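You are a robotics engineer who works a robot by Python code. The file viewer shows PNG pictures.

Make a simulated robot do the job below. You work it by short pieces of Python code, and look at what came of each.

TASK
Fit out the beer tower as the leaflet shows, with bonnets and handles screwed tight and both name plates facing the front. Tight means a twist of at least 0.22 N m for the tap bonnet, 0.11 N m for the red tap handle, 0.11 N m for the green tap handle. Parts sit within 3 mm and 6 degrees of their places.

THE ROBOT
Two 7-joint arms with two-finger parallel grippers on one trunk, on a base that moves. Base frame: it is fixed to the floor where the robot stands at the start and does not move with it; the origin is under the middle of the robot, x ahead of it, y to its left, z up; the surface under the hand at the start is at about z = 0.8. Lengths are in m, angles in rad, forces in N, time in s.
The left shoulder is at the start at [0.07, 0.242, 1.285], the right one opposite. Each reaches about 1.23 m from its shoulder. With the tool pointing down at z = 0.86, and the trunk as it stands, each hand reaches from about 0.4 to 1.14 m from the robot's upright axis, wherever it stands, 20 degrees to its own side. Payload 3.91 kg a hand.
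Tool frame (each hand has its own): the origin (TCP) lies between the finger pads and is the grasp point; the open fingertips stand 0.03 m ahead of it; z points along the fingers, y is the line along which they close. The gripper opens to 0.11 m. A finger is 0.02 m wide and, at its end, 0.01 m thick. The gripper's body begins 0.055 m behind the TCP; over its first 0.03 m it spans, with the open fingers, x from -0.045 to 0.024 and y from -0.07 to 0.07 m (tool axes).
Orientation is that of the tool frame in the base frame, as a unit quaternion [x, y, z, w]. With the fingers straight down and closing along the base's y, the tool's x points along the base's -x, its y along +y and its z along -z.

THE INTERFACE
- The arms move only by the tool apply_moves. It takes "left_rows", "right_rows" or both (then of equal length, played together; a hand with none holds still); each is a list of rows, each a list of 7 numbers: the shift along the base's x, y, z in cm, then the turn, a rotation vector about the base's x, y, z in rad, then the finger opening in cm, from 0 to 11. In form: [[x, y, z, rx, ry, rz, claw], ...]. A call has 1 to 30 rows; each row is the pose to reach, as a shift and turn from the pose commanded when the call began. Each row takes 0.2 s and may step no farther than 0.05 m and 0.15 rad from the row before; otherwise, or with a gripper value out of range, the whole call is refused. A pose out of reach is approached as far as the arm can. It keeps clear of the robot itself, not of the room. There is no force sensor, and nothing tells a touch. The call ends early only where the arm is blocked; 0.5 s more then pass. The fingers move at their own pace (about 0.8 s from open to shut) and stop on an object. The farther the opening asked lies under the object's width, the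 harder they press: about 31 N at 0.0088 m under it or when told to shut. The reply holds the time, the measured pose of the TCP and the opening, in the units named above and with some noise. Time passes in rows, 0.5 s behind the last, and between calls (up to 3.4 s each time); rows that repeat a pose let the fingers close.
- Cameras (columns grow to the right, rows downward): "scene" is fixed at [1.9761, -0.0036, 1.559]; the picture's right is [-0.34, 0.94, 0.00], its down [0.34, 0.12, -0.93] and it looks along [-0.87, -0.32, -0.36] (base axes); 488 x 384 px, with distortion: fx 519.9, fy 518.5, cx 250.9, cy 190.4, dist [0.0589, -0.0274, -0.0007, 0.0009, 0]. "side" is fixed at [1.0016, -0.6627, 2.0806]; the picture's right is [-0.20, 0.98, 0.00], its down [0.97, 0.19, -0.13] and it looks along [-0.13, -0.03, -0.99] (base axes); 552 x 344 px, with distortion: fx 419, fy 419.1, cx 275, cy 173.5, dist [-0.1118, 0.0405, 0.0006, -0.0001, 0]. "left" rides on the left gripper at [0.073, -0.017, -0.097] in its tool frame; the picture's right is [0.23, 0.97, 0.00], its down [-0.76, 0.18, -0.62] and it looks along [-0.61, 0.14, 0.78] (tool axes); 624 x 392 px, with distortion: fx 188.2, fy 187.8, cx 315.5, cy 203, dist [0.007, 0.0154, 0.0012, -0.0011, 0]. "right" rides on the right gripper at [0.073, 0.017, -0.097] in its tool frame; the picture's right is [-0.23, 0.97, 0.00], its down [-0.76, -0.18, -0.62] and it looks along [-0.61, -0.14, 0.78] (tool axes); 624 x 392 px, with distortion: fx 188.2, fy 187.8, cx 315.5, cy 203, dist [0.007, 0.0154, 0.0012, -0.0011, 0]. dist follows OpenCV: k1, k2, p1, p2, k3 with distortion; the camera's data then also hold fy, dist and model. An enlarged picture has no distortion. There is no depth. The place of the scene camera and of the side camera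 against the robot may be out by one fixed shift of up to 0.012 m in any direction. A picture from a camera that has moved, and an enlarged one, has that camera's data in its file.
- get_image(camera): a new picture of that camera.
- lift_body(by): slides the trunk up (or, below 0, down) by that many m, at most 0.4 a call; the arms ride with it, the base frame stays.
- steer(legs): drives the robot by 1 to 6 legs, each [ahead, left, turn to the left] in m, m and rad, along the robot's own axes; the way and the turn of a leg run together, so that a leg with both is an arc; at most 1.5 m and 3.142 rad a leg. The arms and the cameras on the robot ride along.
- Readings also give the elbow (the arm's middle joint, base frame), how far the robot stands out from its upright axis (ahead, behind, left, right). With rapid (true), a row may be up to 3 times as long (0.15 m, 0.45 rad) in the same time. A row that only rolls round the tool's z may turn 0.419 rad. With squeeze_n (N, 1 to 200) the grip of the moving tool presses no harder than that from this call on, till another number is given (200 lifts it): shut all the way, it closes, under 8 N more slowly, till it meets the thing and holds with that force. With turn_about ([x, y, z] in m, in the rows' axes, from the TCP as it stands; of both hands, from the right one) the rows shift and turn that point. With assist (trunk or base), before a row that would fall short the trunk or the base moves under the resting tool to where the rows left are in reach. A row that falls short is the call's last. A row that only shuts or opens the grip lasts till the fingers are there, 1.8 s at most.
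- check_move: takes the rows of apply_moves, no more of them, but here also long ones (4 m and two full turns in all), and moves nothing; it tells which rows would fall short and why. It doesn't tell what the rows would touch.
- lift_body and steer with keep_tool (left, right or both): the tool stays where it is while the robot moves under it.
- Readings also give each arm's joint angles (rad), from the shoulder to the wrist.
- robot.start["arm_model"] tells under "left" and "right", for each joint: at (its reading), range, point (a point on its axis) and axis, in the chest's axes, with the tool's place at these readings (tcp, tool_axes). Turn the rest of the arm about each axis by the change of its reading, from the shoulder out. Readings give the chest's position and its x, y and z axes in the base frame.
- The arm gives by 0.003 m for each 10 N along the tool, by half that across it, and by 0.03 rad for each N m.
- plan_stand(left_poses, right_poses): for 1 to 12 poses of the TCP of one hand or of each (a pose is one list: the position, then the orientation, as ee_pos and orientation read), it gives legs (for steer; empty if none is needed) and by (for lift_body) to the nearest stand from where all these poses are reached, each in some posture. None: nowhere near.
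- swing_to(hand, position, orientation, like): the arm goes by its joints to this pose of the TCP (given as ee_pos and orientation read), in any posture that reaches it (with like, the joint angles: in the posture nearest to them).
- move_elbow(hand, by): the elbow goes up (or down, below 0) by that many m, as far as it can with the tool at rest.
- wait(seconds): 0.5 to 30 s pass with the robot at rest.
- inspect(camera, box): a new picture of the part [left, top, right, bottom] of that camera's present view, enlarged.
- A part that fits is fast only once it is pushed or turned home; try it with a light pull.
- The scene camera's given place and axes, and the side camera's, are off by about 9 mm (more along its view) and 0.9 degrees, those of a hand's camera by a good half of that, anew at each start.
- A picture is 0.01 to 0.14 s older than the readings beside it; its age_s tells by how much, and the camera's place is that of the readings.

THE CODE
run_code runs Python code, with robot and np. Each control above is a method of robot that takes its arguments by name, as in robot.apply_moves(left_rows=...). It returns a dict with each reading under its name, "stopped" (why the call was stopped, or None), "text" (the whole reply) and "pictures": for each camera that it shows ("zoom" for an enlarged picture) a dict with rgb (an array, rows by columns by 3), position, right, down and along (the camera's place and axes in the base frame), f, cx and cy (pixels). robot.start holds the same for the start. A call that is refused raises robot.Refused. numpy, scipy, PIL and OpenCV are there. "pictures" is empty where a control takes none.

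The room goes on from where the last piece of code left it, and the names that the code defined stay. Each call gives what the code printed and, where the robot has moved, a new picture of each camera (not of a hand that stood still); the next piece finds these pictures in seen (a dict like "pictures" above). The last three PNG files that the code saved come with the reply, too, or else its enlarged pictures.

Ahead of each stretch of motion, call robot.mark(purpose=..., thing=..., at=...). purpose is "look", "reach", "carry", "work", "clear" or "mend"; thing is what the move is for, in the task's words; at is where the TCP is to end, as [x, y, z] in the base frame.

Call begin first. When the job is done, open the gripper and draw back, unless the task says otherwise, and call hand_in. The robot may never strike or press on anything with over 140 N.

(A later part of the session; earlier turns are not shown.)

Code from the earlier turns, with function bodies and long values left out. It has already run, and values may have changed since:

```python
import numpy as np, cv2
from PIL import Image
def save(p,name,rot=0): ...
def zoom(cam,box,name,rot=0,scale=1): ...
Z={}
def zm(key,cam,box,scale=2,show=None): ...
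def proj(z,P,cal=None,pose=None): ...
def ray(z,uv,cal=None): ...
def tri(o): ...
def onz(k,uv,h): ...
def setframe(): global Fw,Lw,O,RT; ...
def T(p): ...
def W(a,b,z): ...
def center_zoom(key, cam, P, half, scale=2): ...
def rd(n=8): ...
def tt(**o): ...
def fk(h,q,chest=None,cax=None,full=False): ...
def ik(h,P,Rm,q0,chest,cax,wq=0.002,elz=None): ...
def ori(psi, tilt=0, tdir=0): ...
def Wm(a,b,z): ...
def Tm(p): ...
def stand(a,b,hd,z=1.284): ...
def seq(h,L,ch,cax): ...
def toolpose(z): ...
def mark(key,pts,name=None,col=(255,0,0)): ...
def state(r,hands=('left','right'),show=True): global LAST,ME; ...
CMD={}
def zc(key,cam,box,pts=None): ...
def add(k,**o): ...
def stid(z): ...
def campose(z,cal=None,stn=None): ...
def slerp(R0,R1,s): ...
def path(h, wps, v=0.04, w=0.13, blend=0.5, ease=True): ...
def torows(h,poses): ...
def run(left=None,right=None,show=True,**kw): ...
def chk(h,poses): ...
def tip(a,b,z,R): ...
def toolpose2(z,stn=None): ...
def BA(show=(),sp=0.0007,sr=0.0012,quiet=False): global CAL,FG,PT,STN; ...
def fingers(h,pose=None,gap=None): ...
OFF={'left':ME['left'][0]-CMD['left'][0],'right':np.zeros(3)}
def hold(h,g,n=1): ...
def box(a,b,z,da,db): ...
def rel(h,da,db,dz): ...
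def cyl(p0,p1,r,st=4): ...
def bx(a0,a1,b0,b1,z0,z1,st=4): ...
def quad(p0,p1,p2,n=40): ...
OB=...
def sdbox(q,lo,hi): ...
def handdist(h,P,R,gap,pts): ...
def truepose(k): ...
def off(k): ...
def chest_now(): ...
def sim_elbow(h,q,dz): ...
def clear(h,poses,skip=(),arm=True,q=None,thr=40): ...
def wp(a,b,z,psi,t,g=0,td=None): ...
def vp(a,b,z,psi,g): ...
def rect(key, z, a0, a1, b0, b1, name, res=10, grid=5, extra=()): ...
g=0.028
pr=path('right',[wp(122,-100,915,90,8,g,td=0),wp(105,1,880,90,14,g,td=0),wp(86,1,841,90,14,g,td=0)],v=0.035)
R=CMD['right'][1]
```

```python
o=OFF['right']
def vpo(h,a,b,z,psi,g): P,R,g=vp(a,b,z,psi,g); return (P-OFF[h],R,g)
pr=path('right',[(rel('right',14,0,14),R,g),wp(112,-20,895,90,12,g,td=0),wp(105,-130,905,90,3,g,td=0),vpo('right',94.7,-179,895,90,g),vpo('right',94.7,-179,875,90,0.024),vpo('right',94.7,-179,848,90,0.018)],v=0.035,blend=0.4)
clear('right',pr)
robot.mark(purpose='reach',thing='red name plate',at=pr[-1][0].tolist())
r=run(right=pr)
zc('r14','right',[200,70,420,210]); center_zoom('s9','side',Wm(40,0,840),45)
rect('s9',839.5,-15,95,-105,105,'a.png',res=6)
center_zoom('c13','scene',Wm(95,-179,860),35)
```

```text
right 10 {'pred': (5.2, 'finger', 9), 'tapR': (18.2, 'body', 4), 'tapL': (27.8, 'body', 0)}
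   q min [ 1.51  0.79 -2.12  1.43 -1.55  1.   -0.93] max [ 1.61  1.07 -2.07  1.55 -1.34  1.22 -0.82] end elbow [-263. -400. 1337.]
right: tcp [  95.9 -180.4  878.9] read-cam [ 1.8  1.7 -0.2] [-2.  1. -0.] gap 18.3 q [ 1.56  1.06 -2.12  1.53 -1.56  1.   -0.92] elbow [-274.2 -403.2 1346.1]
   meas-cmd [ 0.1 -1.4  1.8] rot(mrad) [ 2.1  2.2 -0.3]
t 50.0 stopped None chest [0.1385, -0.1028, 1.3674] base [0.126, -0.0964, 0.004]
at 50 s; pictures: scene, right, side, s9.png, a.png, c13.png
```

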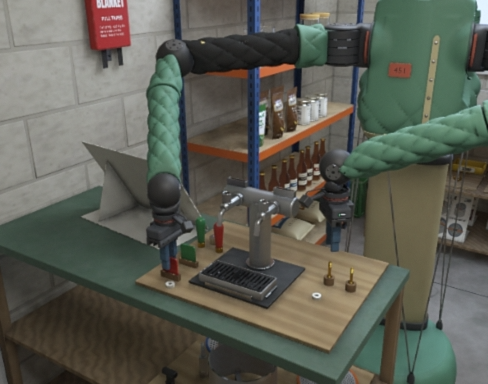

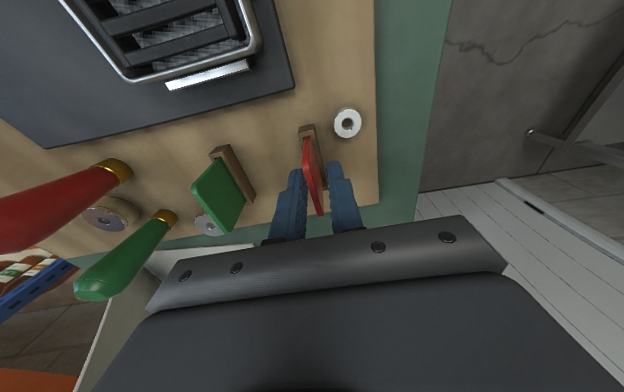

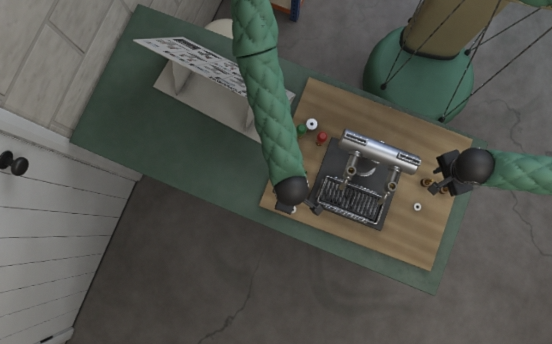

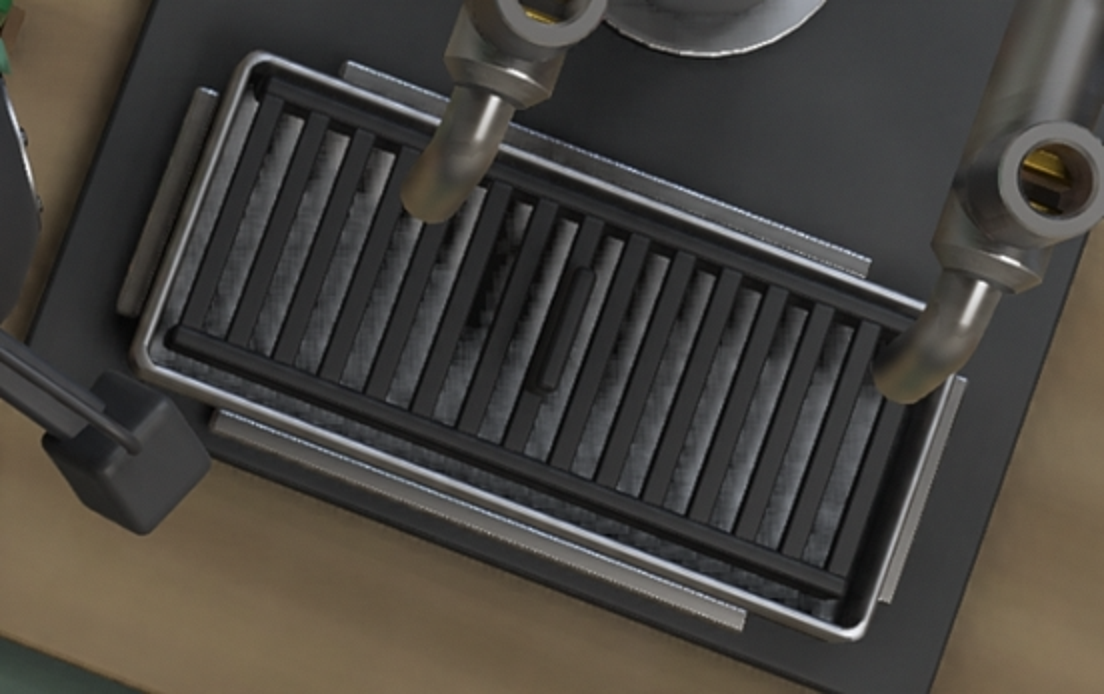

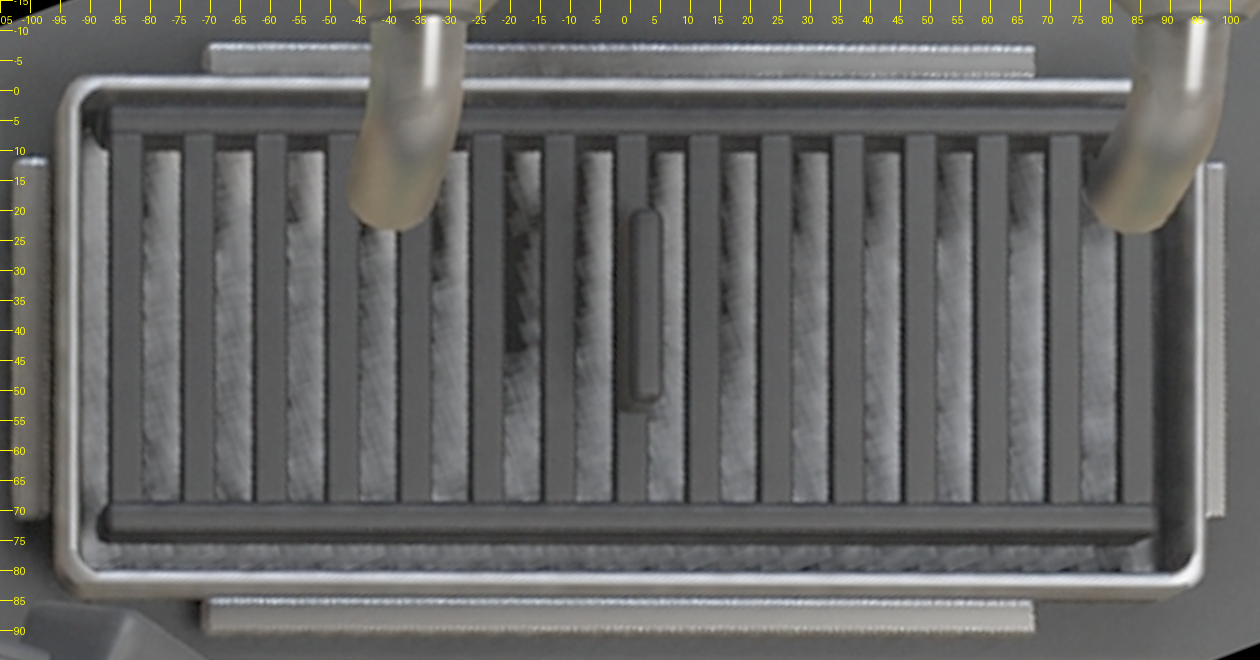

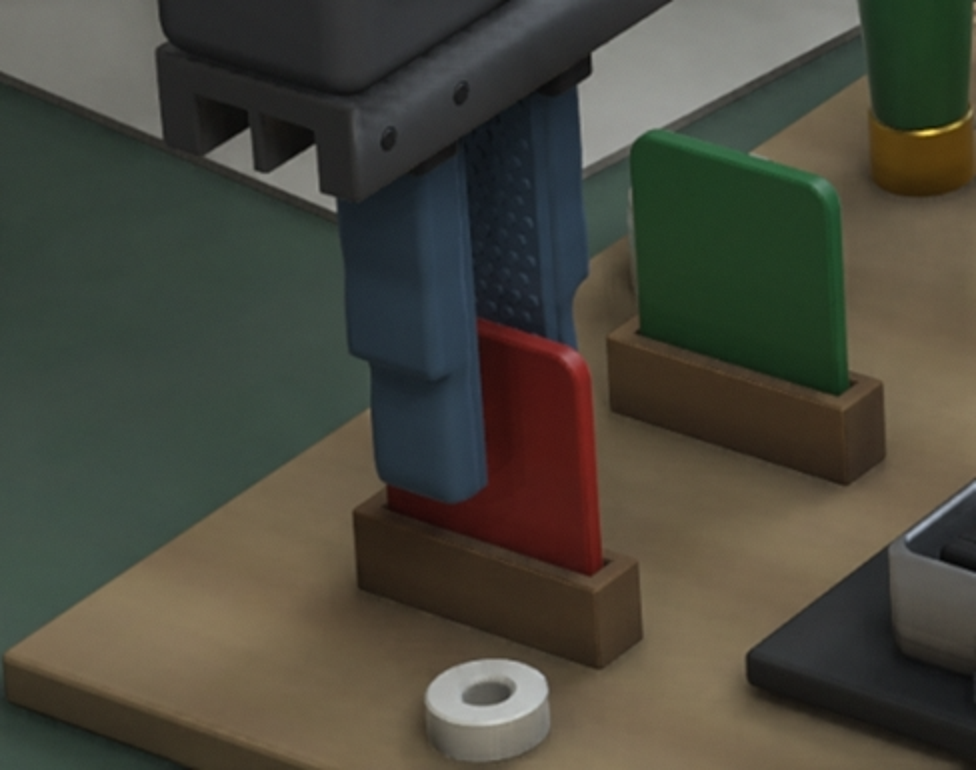

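```python
print(Tm(PT['hR_BR']),Tm(PT['hR_BL']),Tm(PT['hR_FL']),Tm(PT['hR_FR']),Tm(PT['hL_BR']),Tm(PT['hL_BL']),Tm(PT['hL_FL']),Tm(PT['hL_FR']))
R=CMD['right'][1]
r=run(right=hold('right',0.0,1))
pr=path('right',[(rel('right',0,0,35),R,0),vpo('right',90,-185,1000,45,0),vpo('right',40,-160,1130,-15,0),vpo('right',-80.2,-71.6,1130,-80,0),vpo('right',-80.2,-71.6,1108,-90,0)],v=0.04,w=0.14)
del OB['pred']
clear('right',pr); chk('right',pr)
```

```text
[ -86.4 -100.9 1059.1] [ -87.   -42.  1059.8] [ -73.9  -42.  1060.4] [ -73.4 -100.7 1059.7] [ -86.4   43.2 1060. ] [ -86.6  102.  1060.2] [ -73.5  102.  1060.3] [ -73.2   43.  1059.6]
right: tcp [  95.5 -178.8  879.5] read-cam [-0.2  0.3  1. ] [2. 0. 1.] gap 4.3 q [ 1.56  1.06 -2.12  1.53 -1.56  1.01 -0.92] elbow [-274.6 -401.9 1346. ]
   meas-cmd [-0.4  0.1  2.4] rot(mrad) [2.1 4.2 1.4]
t 50.5 stopped None chest [0.1381, -0.1029, 1.3674] base [0.126, -0.0964, 0.004]
right 26 {}
   q min [ 1.56  1.06 -2.12  1.52 -1.56  1.01 -0.93] max [ 1.96  1.28 -2.04  2.15 -1.5   1.43  2.6 ] end elbow [-364. -474. 1415.]
26 rows: every row is in reach
at 51 s; pictures: scene, right, side
```

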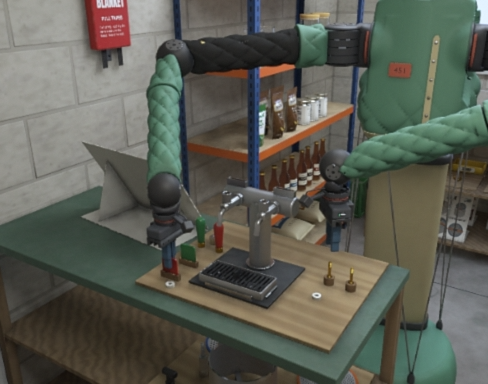

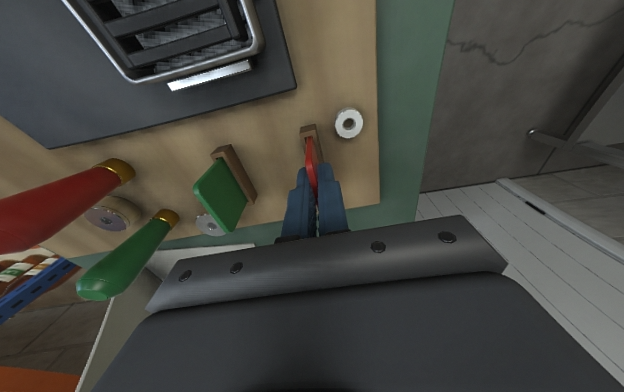

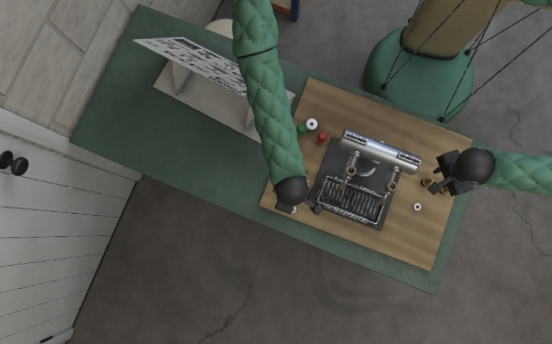

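```python
robot.mark(purpose='carry',thing='red name plate',at=vpo('right',-80.2,-71.6,1082,-90,0)[0].tolist())
r=run(right=pr)
zc('r15','right',[230,70,400,200]); center_zoom('c14','scene',Wm(-80,-72,1075),35)
z=Z['r15']; print({n:np.round(proj(z,P)).astype(int).tolist() for n,P in PT.items() if 0<proj(z,P)[0]<1248 and 0<proj(z,P)[1]<776})
```

```text
right: tcp [ -80.5  -71.  1140.8] read-cam [ 0.6 -1.2 -0.6] [-0.  3.  1.] gap 4.1 q [ 1.96  1.27 -2.07  2.16 -1.56  1.4   2.61] elbow [-372.7 -474.1 1421.5]
   meas-cmd [-1.4  0.5  3.7] rot(mrad) [ 5.3 -0.1  1.1]
t 56.0 stopped None chest [0.1359, -0.1038, 1.3648] base [0.126, -0.0964, 0.004]
{'tapR': [244, 630], 'pBL': [824, 634], 'pFR': [81, 161], 'pFL': [352, 730], 'tBR': [1155, 508], 'tFR': [944, 556], 'hR_BR': [623, 284], 'hR_BL': [700, 615], 'hR_FL': [631, 631], 'hR_FR': [541, 308], 'rB_R': [416, 250], 'rB_L': [531, 603], 'rF_R': [164, 316], 'rF_L': [321, 646], 'rR_B': [335, 167], 'rR_F': [167, 213], 'rL_B': [511, 668], 'rL_F': [383, 696], 'gBL': [1152, 173], 'gFL': [937, 227]}
at 56 s; pictures: scene, right, side, r15.png, c14.png
```

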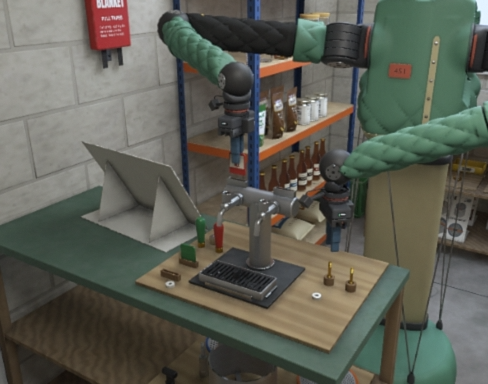

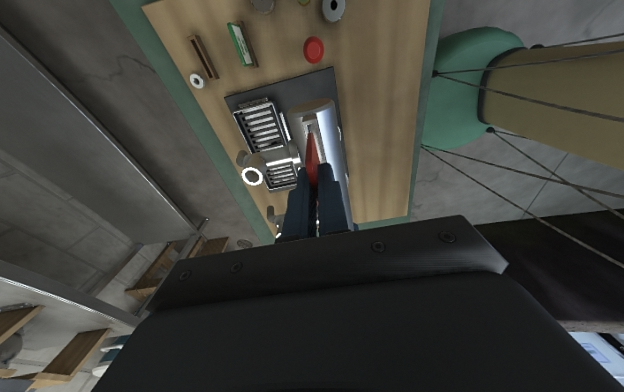

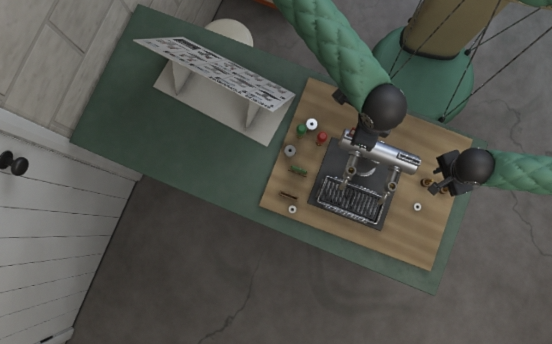

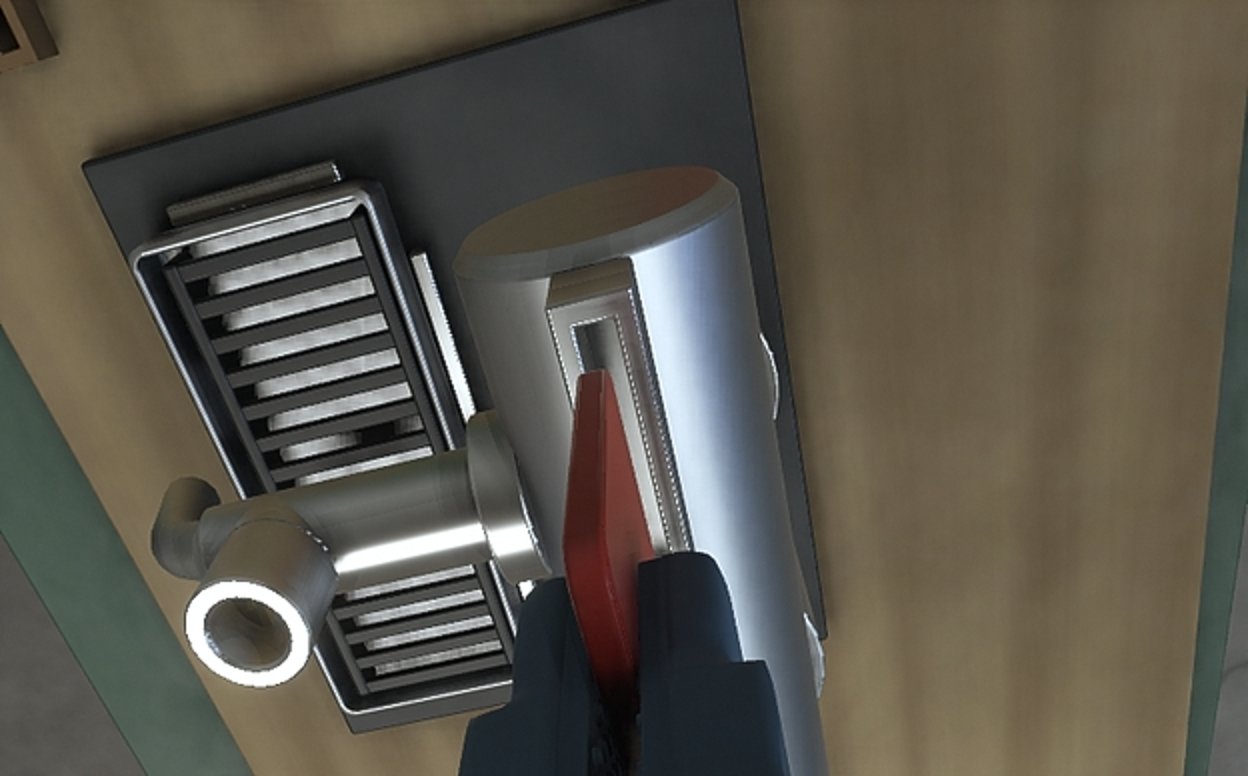

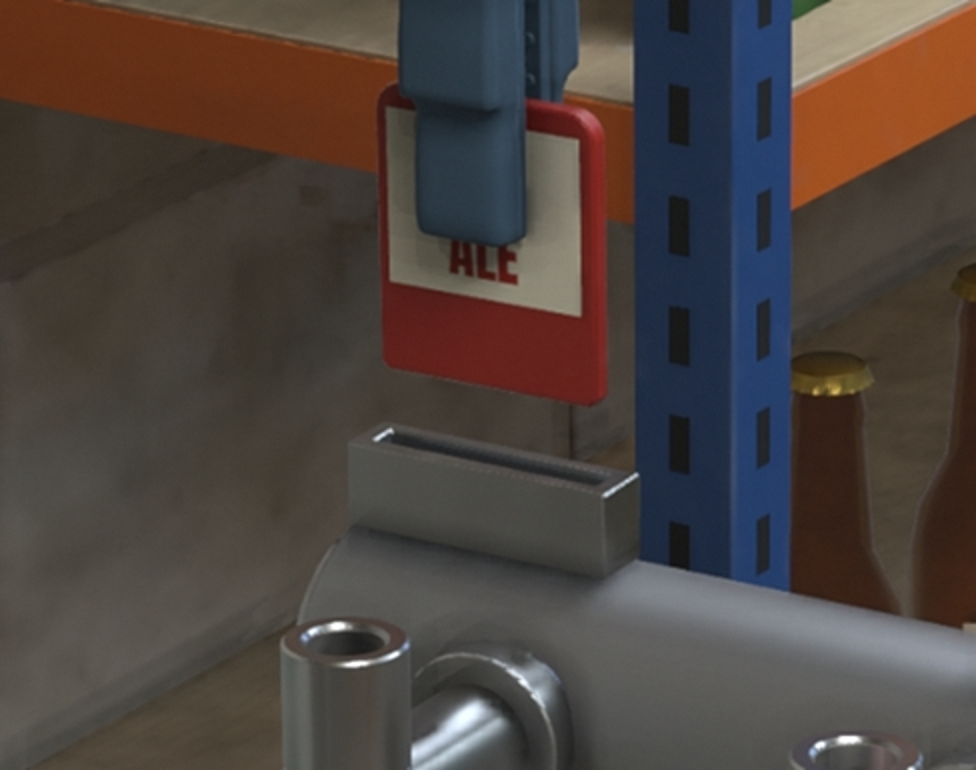

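```python
add('r15',tapR=(247,634),pBL=(827,637),pFR=(82,164),pFL=(354,733),hR_BR=(634,288),hR_FR=(547,309),rB_R=(419,254),rR_B=(336,170),rR_F=(169,215))
add('c14',tapR=(345,639),hR_FR=(349,441),hR_FL=(604,497),hR_BL=(639,474),hR_BR=(384,423))
BA(show=('tapR','tapL','hR_BR','hR_FR','hR_FL','hR_BL'),sp=0.0012,quiet=True); off('r15')
def ona(k,uv,a):
    p,d=ray(Z[k],uv); return p+d*((a/1000-T(p)[0])/(d@Fw))
def onb(k,uv,b):
    p,d=ray(Z[k],uv); return p+d*((b/1000-T(p)[1])/(d@Lw))
print('slot near end',Tm(onz('r15',(573,327),1.0598)),Tm(onz('r15',(617,317),1.0598)))
print('plate near edge',[Tm(onb('r15',u,-96)) for u in((580,376),(605,370),(565,545),(603,535))])
print('plate front face',[Tm(ona('c14',u,-77.7)) for u in((383,350),(378,100),(597,390),(593,130),(400,371),(580,404),(400,84),(570,105))])
print('slot in scene',[Tm(onz('c14',u,1.0598)) for u in((376,440),(598,486),(612,476),(392,430))])
```

```text
cost 107.2 fing [ 9.5227 55.3838 29.898 ]
side [ 0.3 -2.8 -4.8  1.4  1.5  9.8]
scene [-7.4 -1.2 14.7 -9.2  0.6  1.8]
left [ 0.1  1.3 -7.  -4.5  3.  -0.3]
right [-1.3  1.1 -5.9 -2.3  0.1  5.9]
tapR [  -0.3  -55.1 1052.5] {}
tapL [   0.1   55.2 1052.6] {}
bon1 [-137.3 -190.5  831.7] {'r9': [-1.0, 9.0]}
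pBL [-124.4  119.8  817.3] {'l5': [-1.0, -5.0]}
hR_BR [ -86.9 -101.  1059.5] {}
hR_BL [ -87.1  -42.1 1059.9] {}
hR_FL [ -73.8  -41.9 1060. ] {}
hR_FR [ -73.5 -101.  1060. ] {}
tool s5 [-0.  4.]
tool s5 [ 3. -4.]
right true tcp [ -79.6  -71.4 1139.6] true-cmd [-0.5  0.2  2.5] rot [4.7 0.2 1. ]
slot near end [ -76.7  -97.6 1059.8] [ -83.7  -97.5 1059.8]
plate near edge [array([ -77.9,  -96. , 1078.4]), array([ -81.6,  -96. , 1078.5]), array([ -77.7,  -96. , 1131.4]), array([ -81.9,  -96. , 1131. ])]
plate front face [array([ -77.7,  -95.3, 1079.1]), array([ -77.7,  -95.5, 1130.9]), array([ -77.7,  -45.9, 1079.7]), array([ -77.7,  -46.4, 1132.7]), array([ -77.7,  -91.4, 1075.4]), array([ -77.7,  -49.8, 1076.1]), array([ -77.7,  -90.3, 1135. ]), array([ -77.7,  -51.6, 1136.9])]
slot in scene [array([ -77.5,  -97.2, 1059.8]), array([ -77.5,  -45.7, 1059.8]), array([ -83.7,  -46.2, 1059.8]), array([ -83.9,  -97.6, 1059.8])]
at 56 s; pictures: none, as the robot has not moved
```

```python
R=CMD['right'][1]
robot.mark(purpose='carry',thing='red name plate',at=rel('right',-0.5,-0.9,-33).tolist())
r=run(right=[(rel('right',-0.5,-0.9,z),R,0) for z in(-4,-11,-16,-21,-26,-30,-33)])
zc('r16','right',[230,70,400,200]); center_zoom('c15','scene',Wm(-80,-72,1075),35)
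```

```text
right: tcp [ -81.3  -72.1 1111.6] read-cam [-0.4 -1.1  0.5] [-1.  3.  0.] gap 4.1 q [ 1.91  1.27 -2.08  2.16 -1.6   1.36  2.61] elbow [-370.1 -472.8 1412.1]
   meas-cmd [-1.8  0.4  7.5] rot(mrad) [ 1.3 -2.5  2.1]
t 57.7 stopped None chest [0.1361, -0.1025, 1.3645] base [0.126, -0.0964, 0.004]
at 58 s; pictures: scene, right, side, r16.png, c15.png
```

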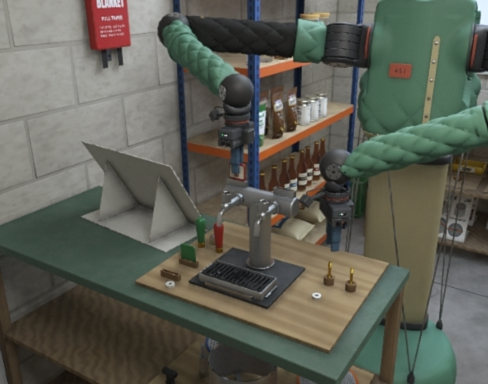

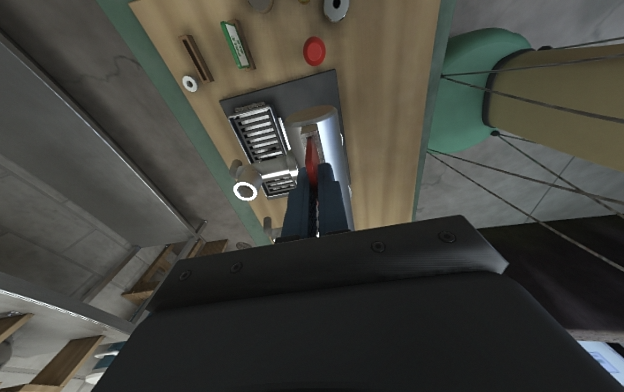

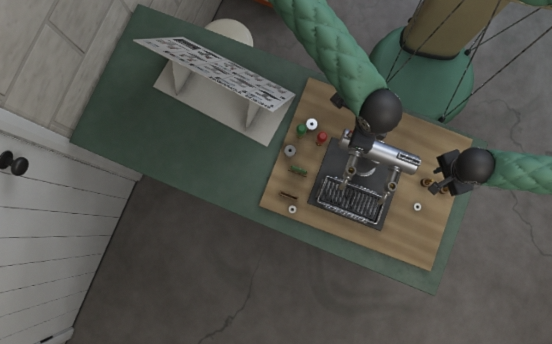

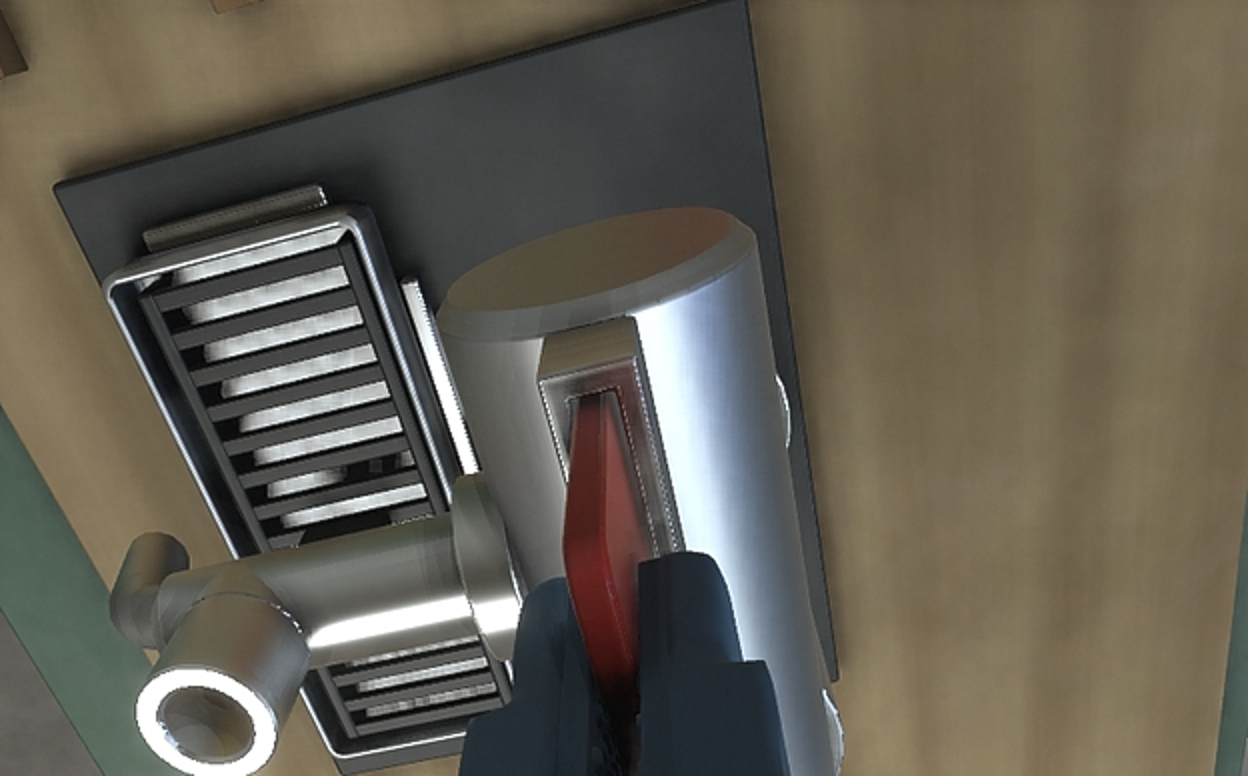

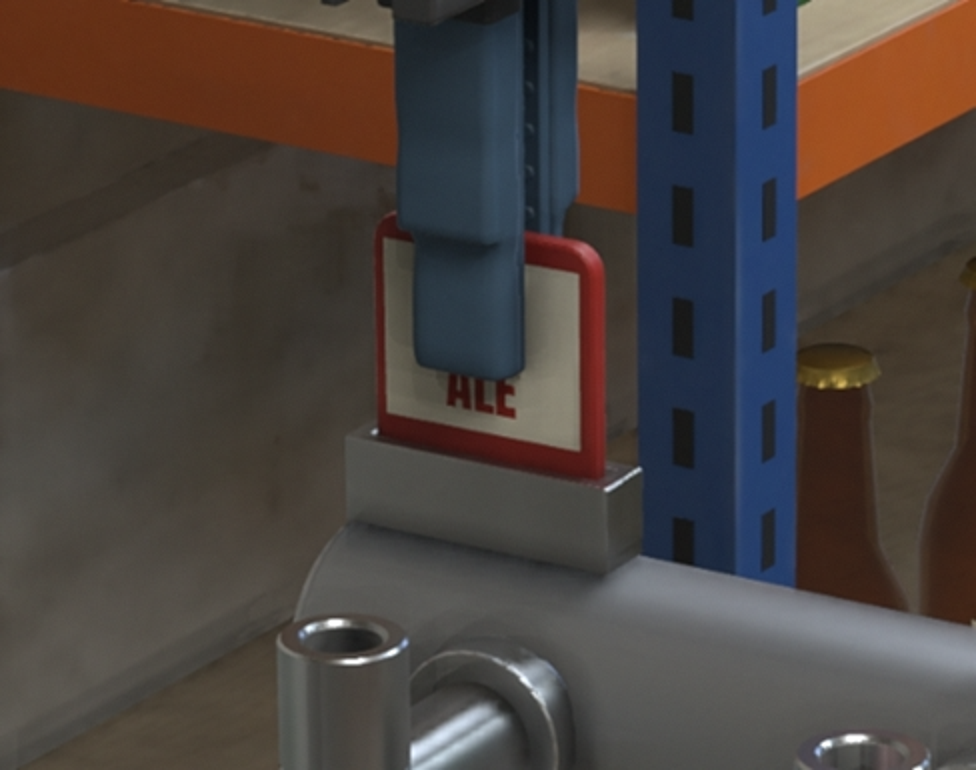

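```python
def ptop(k): return [Tm(ona(k,u,-78.0)) for u in u_]
robot.mark(purpose='work',thing='red name plate',at=rel('right',0,0,-3).tolist())
r=run(right=[(rel('right',0,0,z),R,0) for z in(-2,-4)])
center_zoom('c16','scene',Wm(-80,-72,1075),35)
r=run(right=[(rel('right',0,0,z),R,0) for z in(5,9,12)])
center_zoom('c17','scene',Wm(-80,-72,1075),35)
for k in('c14','c15','c16','c17'):
    z=Z[k]; B,Zz=np.meshgrid(np.arange(-105,-35,.125),np.arange(1145,1040,-.125)); P=O+np.stack([np.full_like(B,-78),B,Zz],-1)/1000@RT.T
    uv=(proj(z,P)+.5)/2-.5; z['v']=cv2.remap(z['rgb'],uv[...,0].astype('f4'),uv[...,1].astype('f4'),cv2.INTER_CUBIC)
    col=z['v'][:,int((-53+105)*8):int((-51+105)*8)].mean(1)[:,1]; w=np.where(col>0.7*col.max())[0]; gr=np.gradient(cv2.GaussianBlur(col.astype('f4'),(1,9),0).ravel())
    print(k,'label bottom z',1145-np.argmin(gr[200:660])/8-25)
Image.fromarray(np.hstack([Z[k]['v'] for k in('c15','c16','c17')])).save('a.png')
```

```text
right: tcp [ -81.3  -72.1 1111.5] read-cam [-0.4 -1.   0.6] [-2.  4.  0.] gap 4.1 q [ 1.91  1.27 -2.08  2.15 -1.6   1.36  2.61] elbow [-370.1 -472.8 1412.1]
   meas-cmd [-1.7  0.4 11.4] rot(mrad) [-0.3 -4.1  1.8]
t 58.2 stopped None chest [0.1331, -0.103, 1.3647] base [0.126, -0.0964, 0.004]
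right: tcp [ -80.2  -72.7 1115.8] read-cam [-0.4  0.5  0.6] [-0.  2. -1.] gap 4.1 q [ 1.93  1.27 -2.1   2.16 -1.59  1.36  2.61] elbow [-372.7 -474.  1416.2]
   meas-cmd [-0.7 -0.2  3.7] rot(mrad) [ 6.3 -1.1  2.2]
t 59.2 stopped None chest [0.137, -0.1026, 1.3638] base [0.126, -0.0964, 0.004]
c14 label bottom z 1094.0
c15 label bottom z 1064.625
c16 label bottom z 1064.5
c17 label bottom z 1068.625
at 59 s; pictures: scene, right, side, c16.png, c17.png, a.png
```

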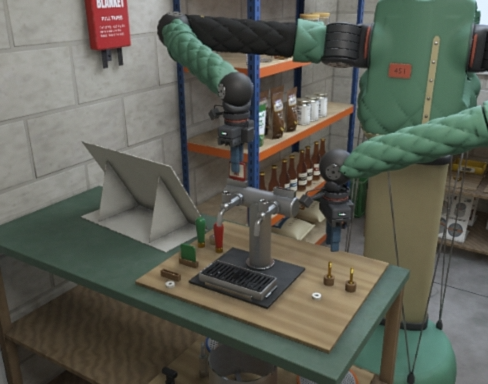

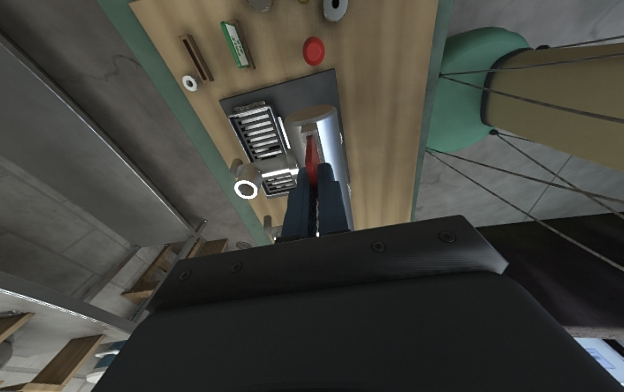

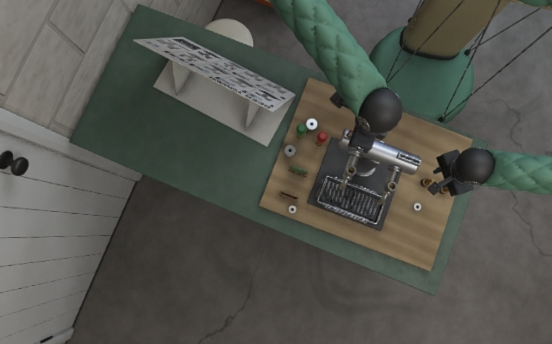

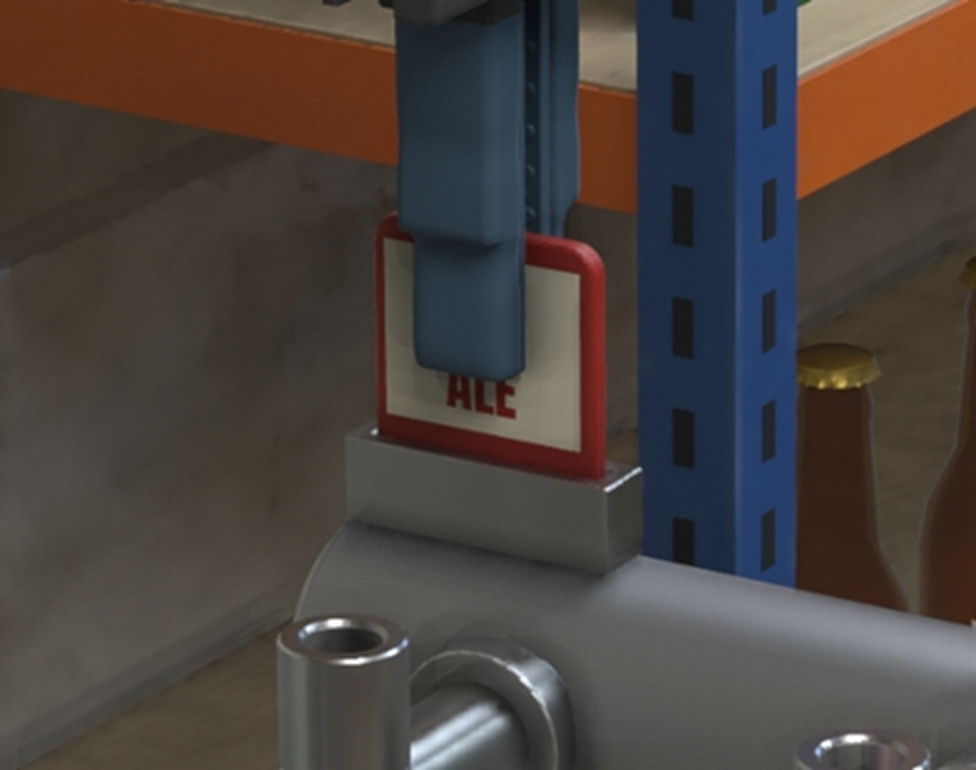

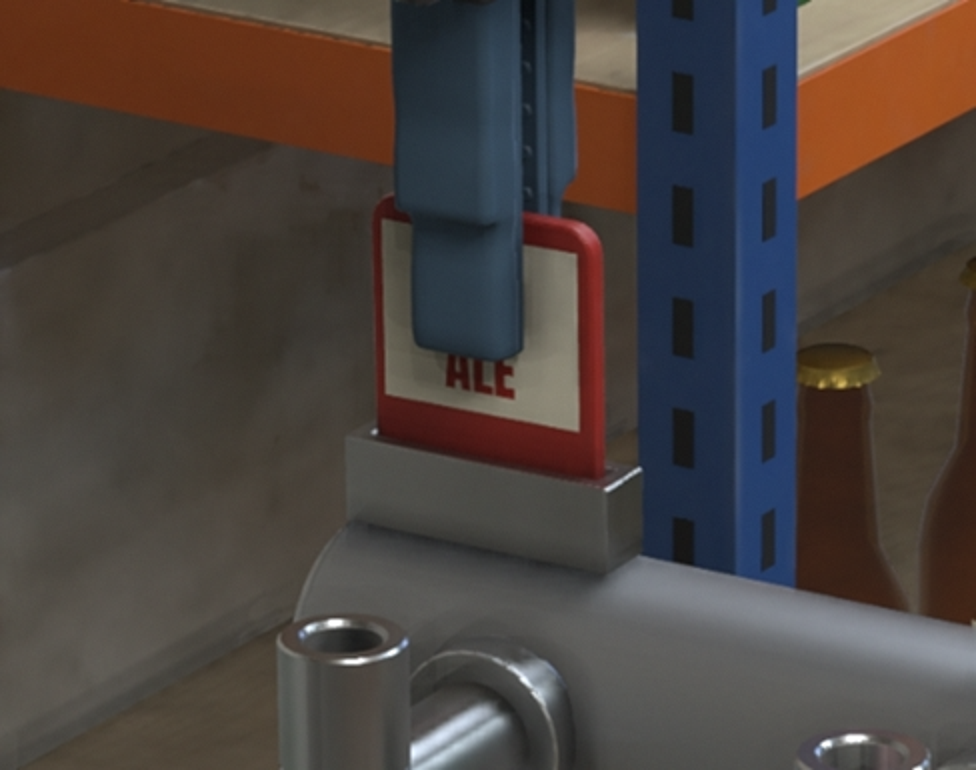

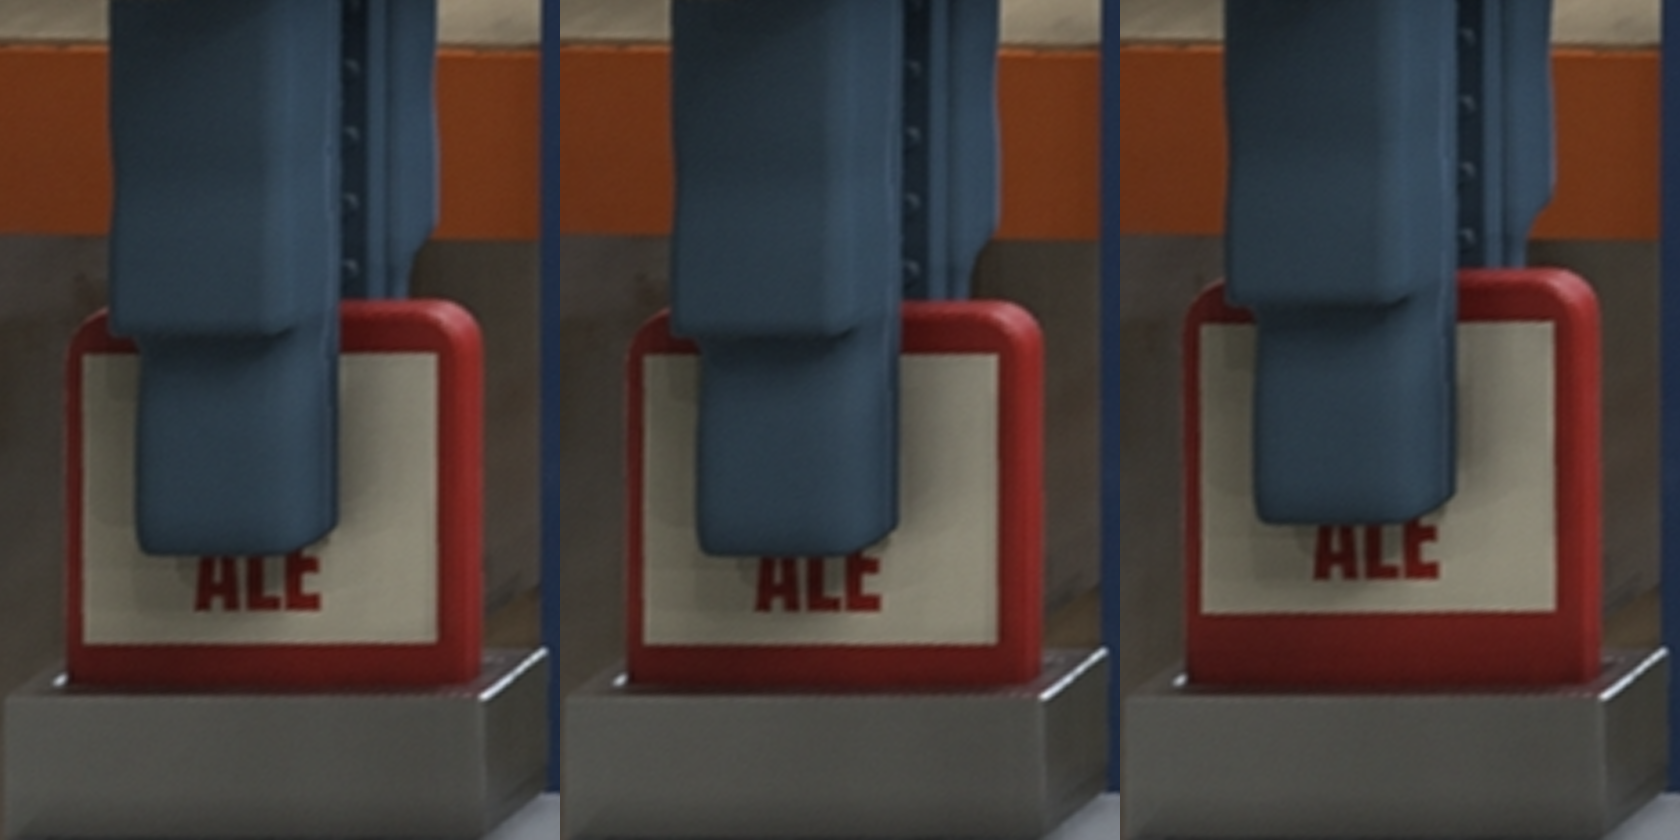

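```python
robot.mark(purpose='carry',thing='red name plate',at=rel('right',0,0,-4.5).tolist())
r=run(right=[(rel('right',0,0,z),R,0) for z in(-3,-4.5)]+[(rel('right',0,0,-4.5),R,0.02)]*2,show=False)
OB['predT']=bx(-83,-77,-97,-46,1046,1107)
pr=path('right',[(rel('right',0,0,42),R,0.022),vpo('right',-20,-165,1115,-90,0.026),vpo('right',14,-181,1000,-90,0.026),vpo('right',14,-179.2,890,-90,0.026)],v=0.04)
clear('right',pr+[vpo('right',14,-179.2,848,-90,0.018)]); chk('right',pr)
```

```text
right 13 {'holdR': (27.5, 'finger', 0), 'leaflet': (25.5, 'forearm', 12), 'pgrn': (4.9, 'finger', 12), 'predT': (3.3, 'finger', 1)}
   q min [ 1.61  1.16 -2.21  1.72 -1.65  0.98  2.32] max [ 1.97  1.33 -2.07  2.15 -1.54  1.42  2.6 ] end elbow [-308. -438. 1349.]
12 rows: every row is in reach
at 61 s; pictures: scene, right, side
```

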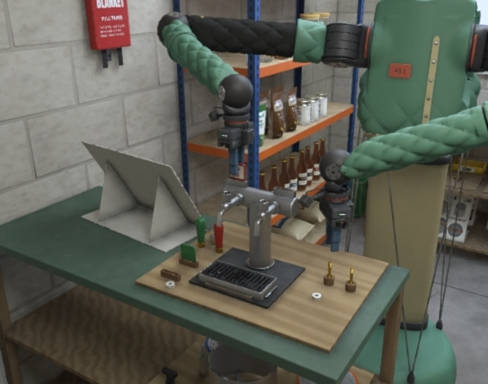

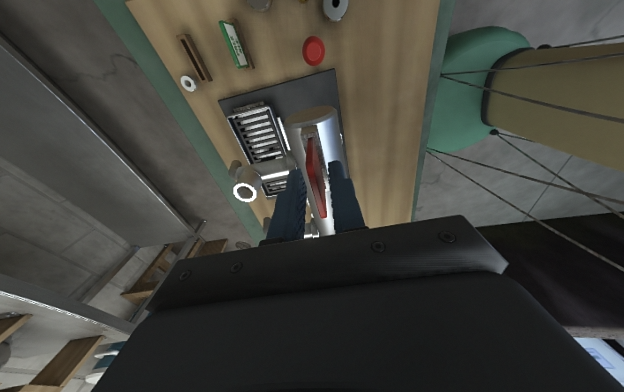

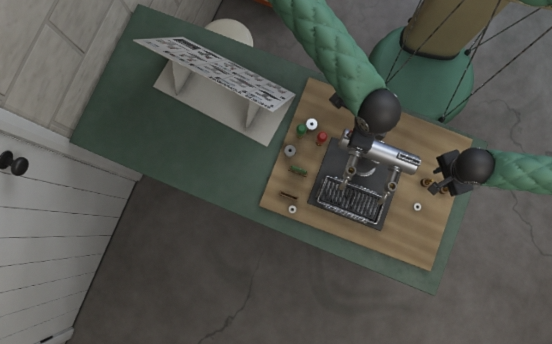

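```python
pr=path('right',[(rel('right',0,-30,50),R,0.022),vpo('right',-40,-150,1125,-90,0.026),vpo('right',14,-181,1040,-90,0.026),vpo('right',14,-179.2,890,-90,0.026)],v=0.04)
clear('right',pr)
robot.mark(purpose='reach',thing='green name plate',at=vpo('right',14,-179.2,848,-90,0)[0].tolist())
r=run(right=pr)
clear('right',[vpo('right',14,-179.2,z,-90,0.018) for z in(890,870,848)])
zc('r17','right',[130,0,490,230]); center_zoom('c18','scene',Wm(-80,-72,1075),35)
z=Z['r17']; print({n:np.round(proj(z,P)).astype(int).tolist() for n,P in PT.items() if 0<proj(z,P)[0]<1248 and 0<proj(z,P)[1]<776})
```

```text
right 12 {'holdR': (25.5, 'finger', 0), 'pgrn': (19.3, 'finger', 11), 'predT': (6.1, 'finger', 1)}
   q min [ 1.67  1.19 -2.19  1.76 -1.64  1.04  2.31] max [ 1.98  1.34 -2.07  2.14 -1.54  1.44  2.59] end elbow [-322. -449. 1362.]
right: tcp [  11.5 -176.5  921. ] read-cam [ 0.9 -1.3  0.8] [ 3. -2. -1.] gap 26.4 q [ 1.66  1.21 -2.16  1.79 -1.66  1.07  2.34] elbow [-338.8 -452.3 1362.8]
   meas-cmd [-3.6  2.7  1.9] rot(mrad) [1.3 0.4 2.3]
t 63.4 stopped None chest [0.1365, -0.1034, 1.3616] base [0.126, -0.0964, 0.004]
right 3 {'leaflet': (23.9, 'forearm', 2), 'pgrn': (4.9, 'finger', 2)}
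   q min [ 1.59  1.16 -2.17  1.72 -1.66  0.99  2.33] max [ 1.65  1.2  -2.16  1.77 -1.65  1.06  2.34] end elbow [-311. -441. 1342.]
{'wasR': [347, 607], 'bon1': [1186, 313], 'bon2': [783, 272], 'hred': [1145, 632], 'pBR': [1064, 544], 'pFR': [472, 662], 'bFR': [109, 324], 'rB_R': [746, 724], 'rF_R': [528, 762], 'rR_B': [692, 676], 'rR_F': [544, 703], 'gFL': [1187, 711]}
at 63 s; pictures: scene, right, side, r17.png, c18.png
```

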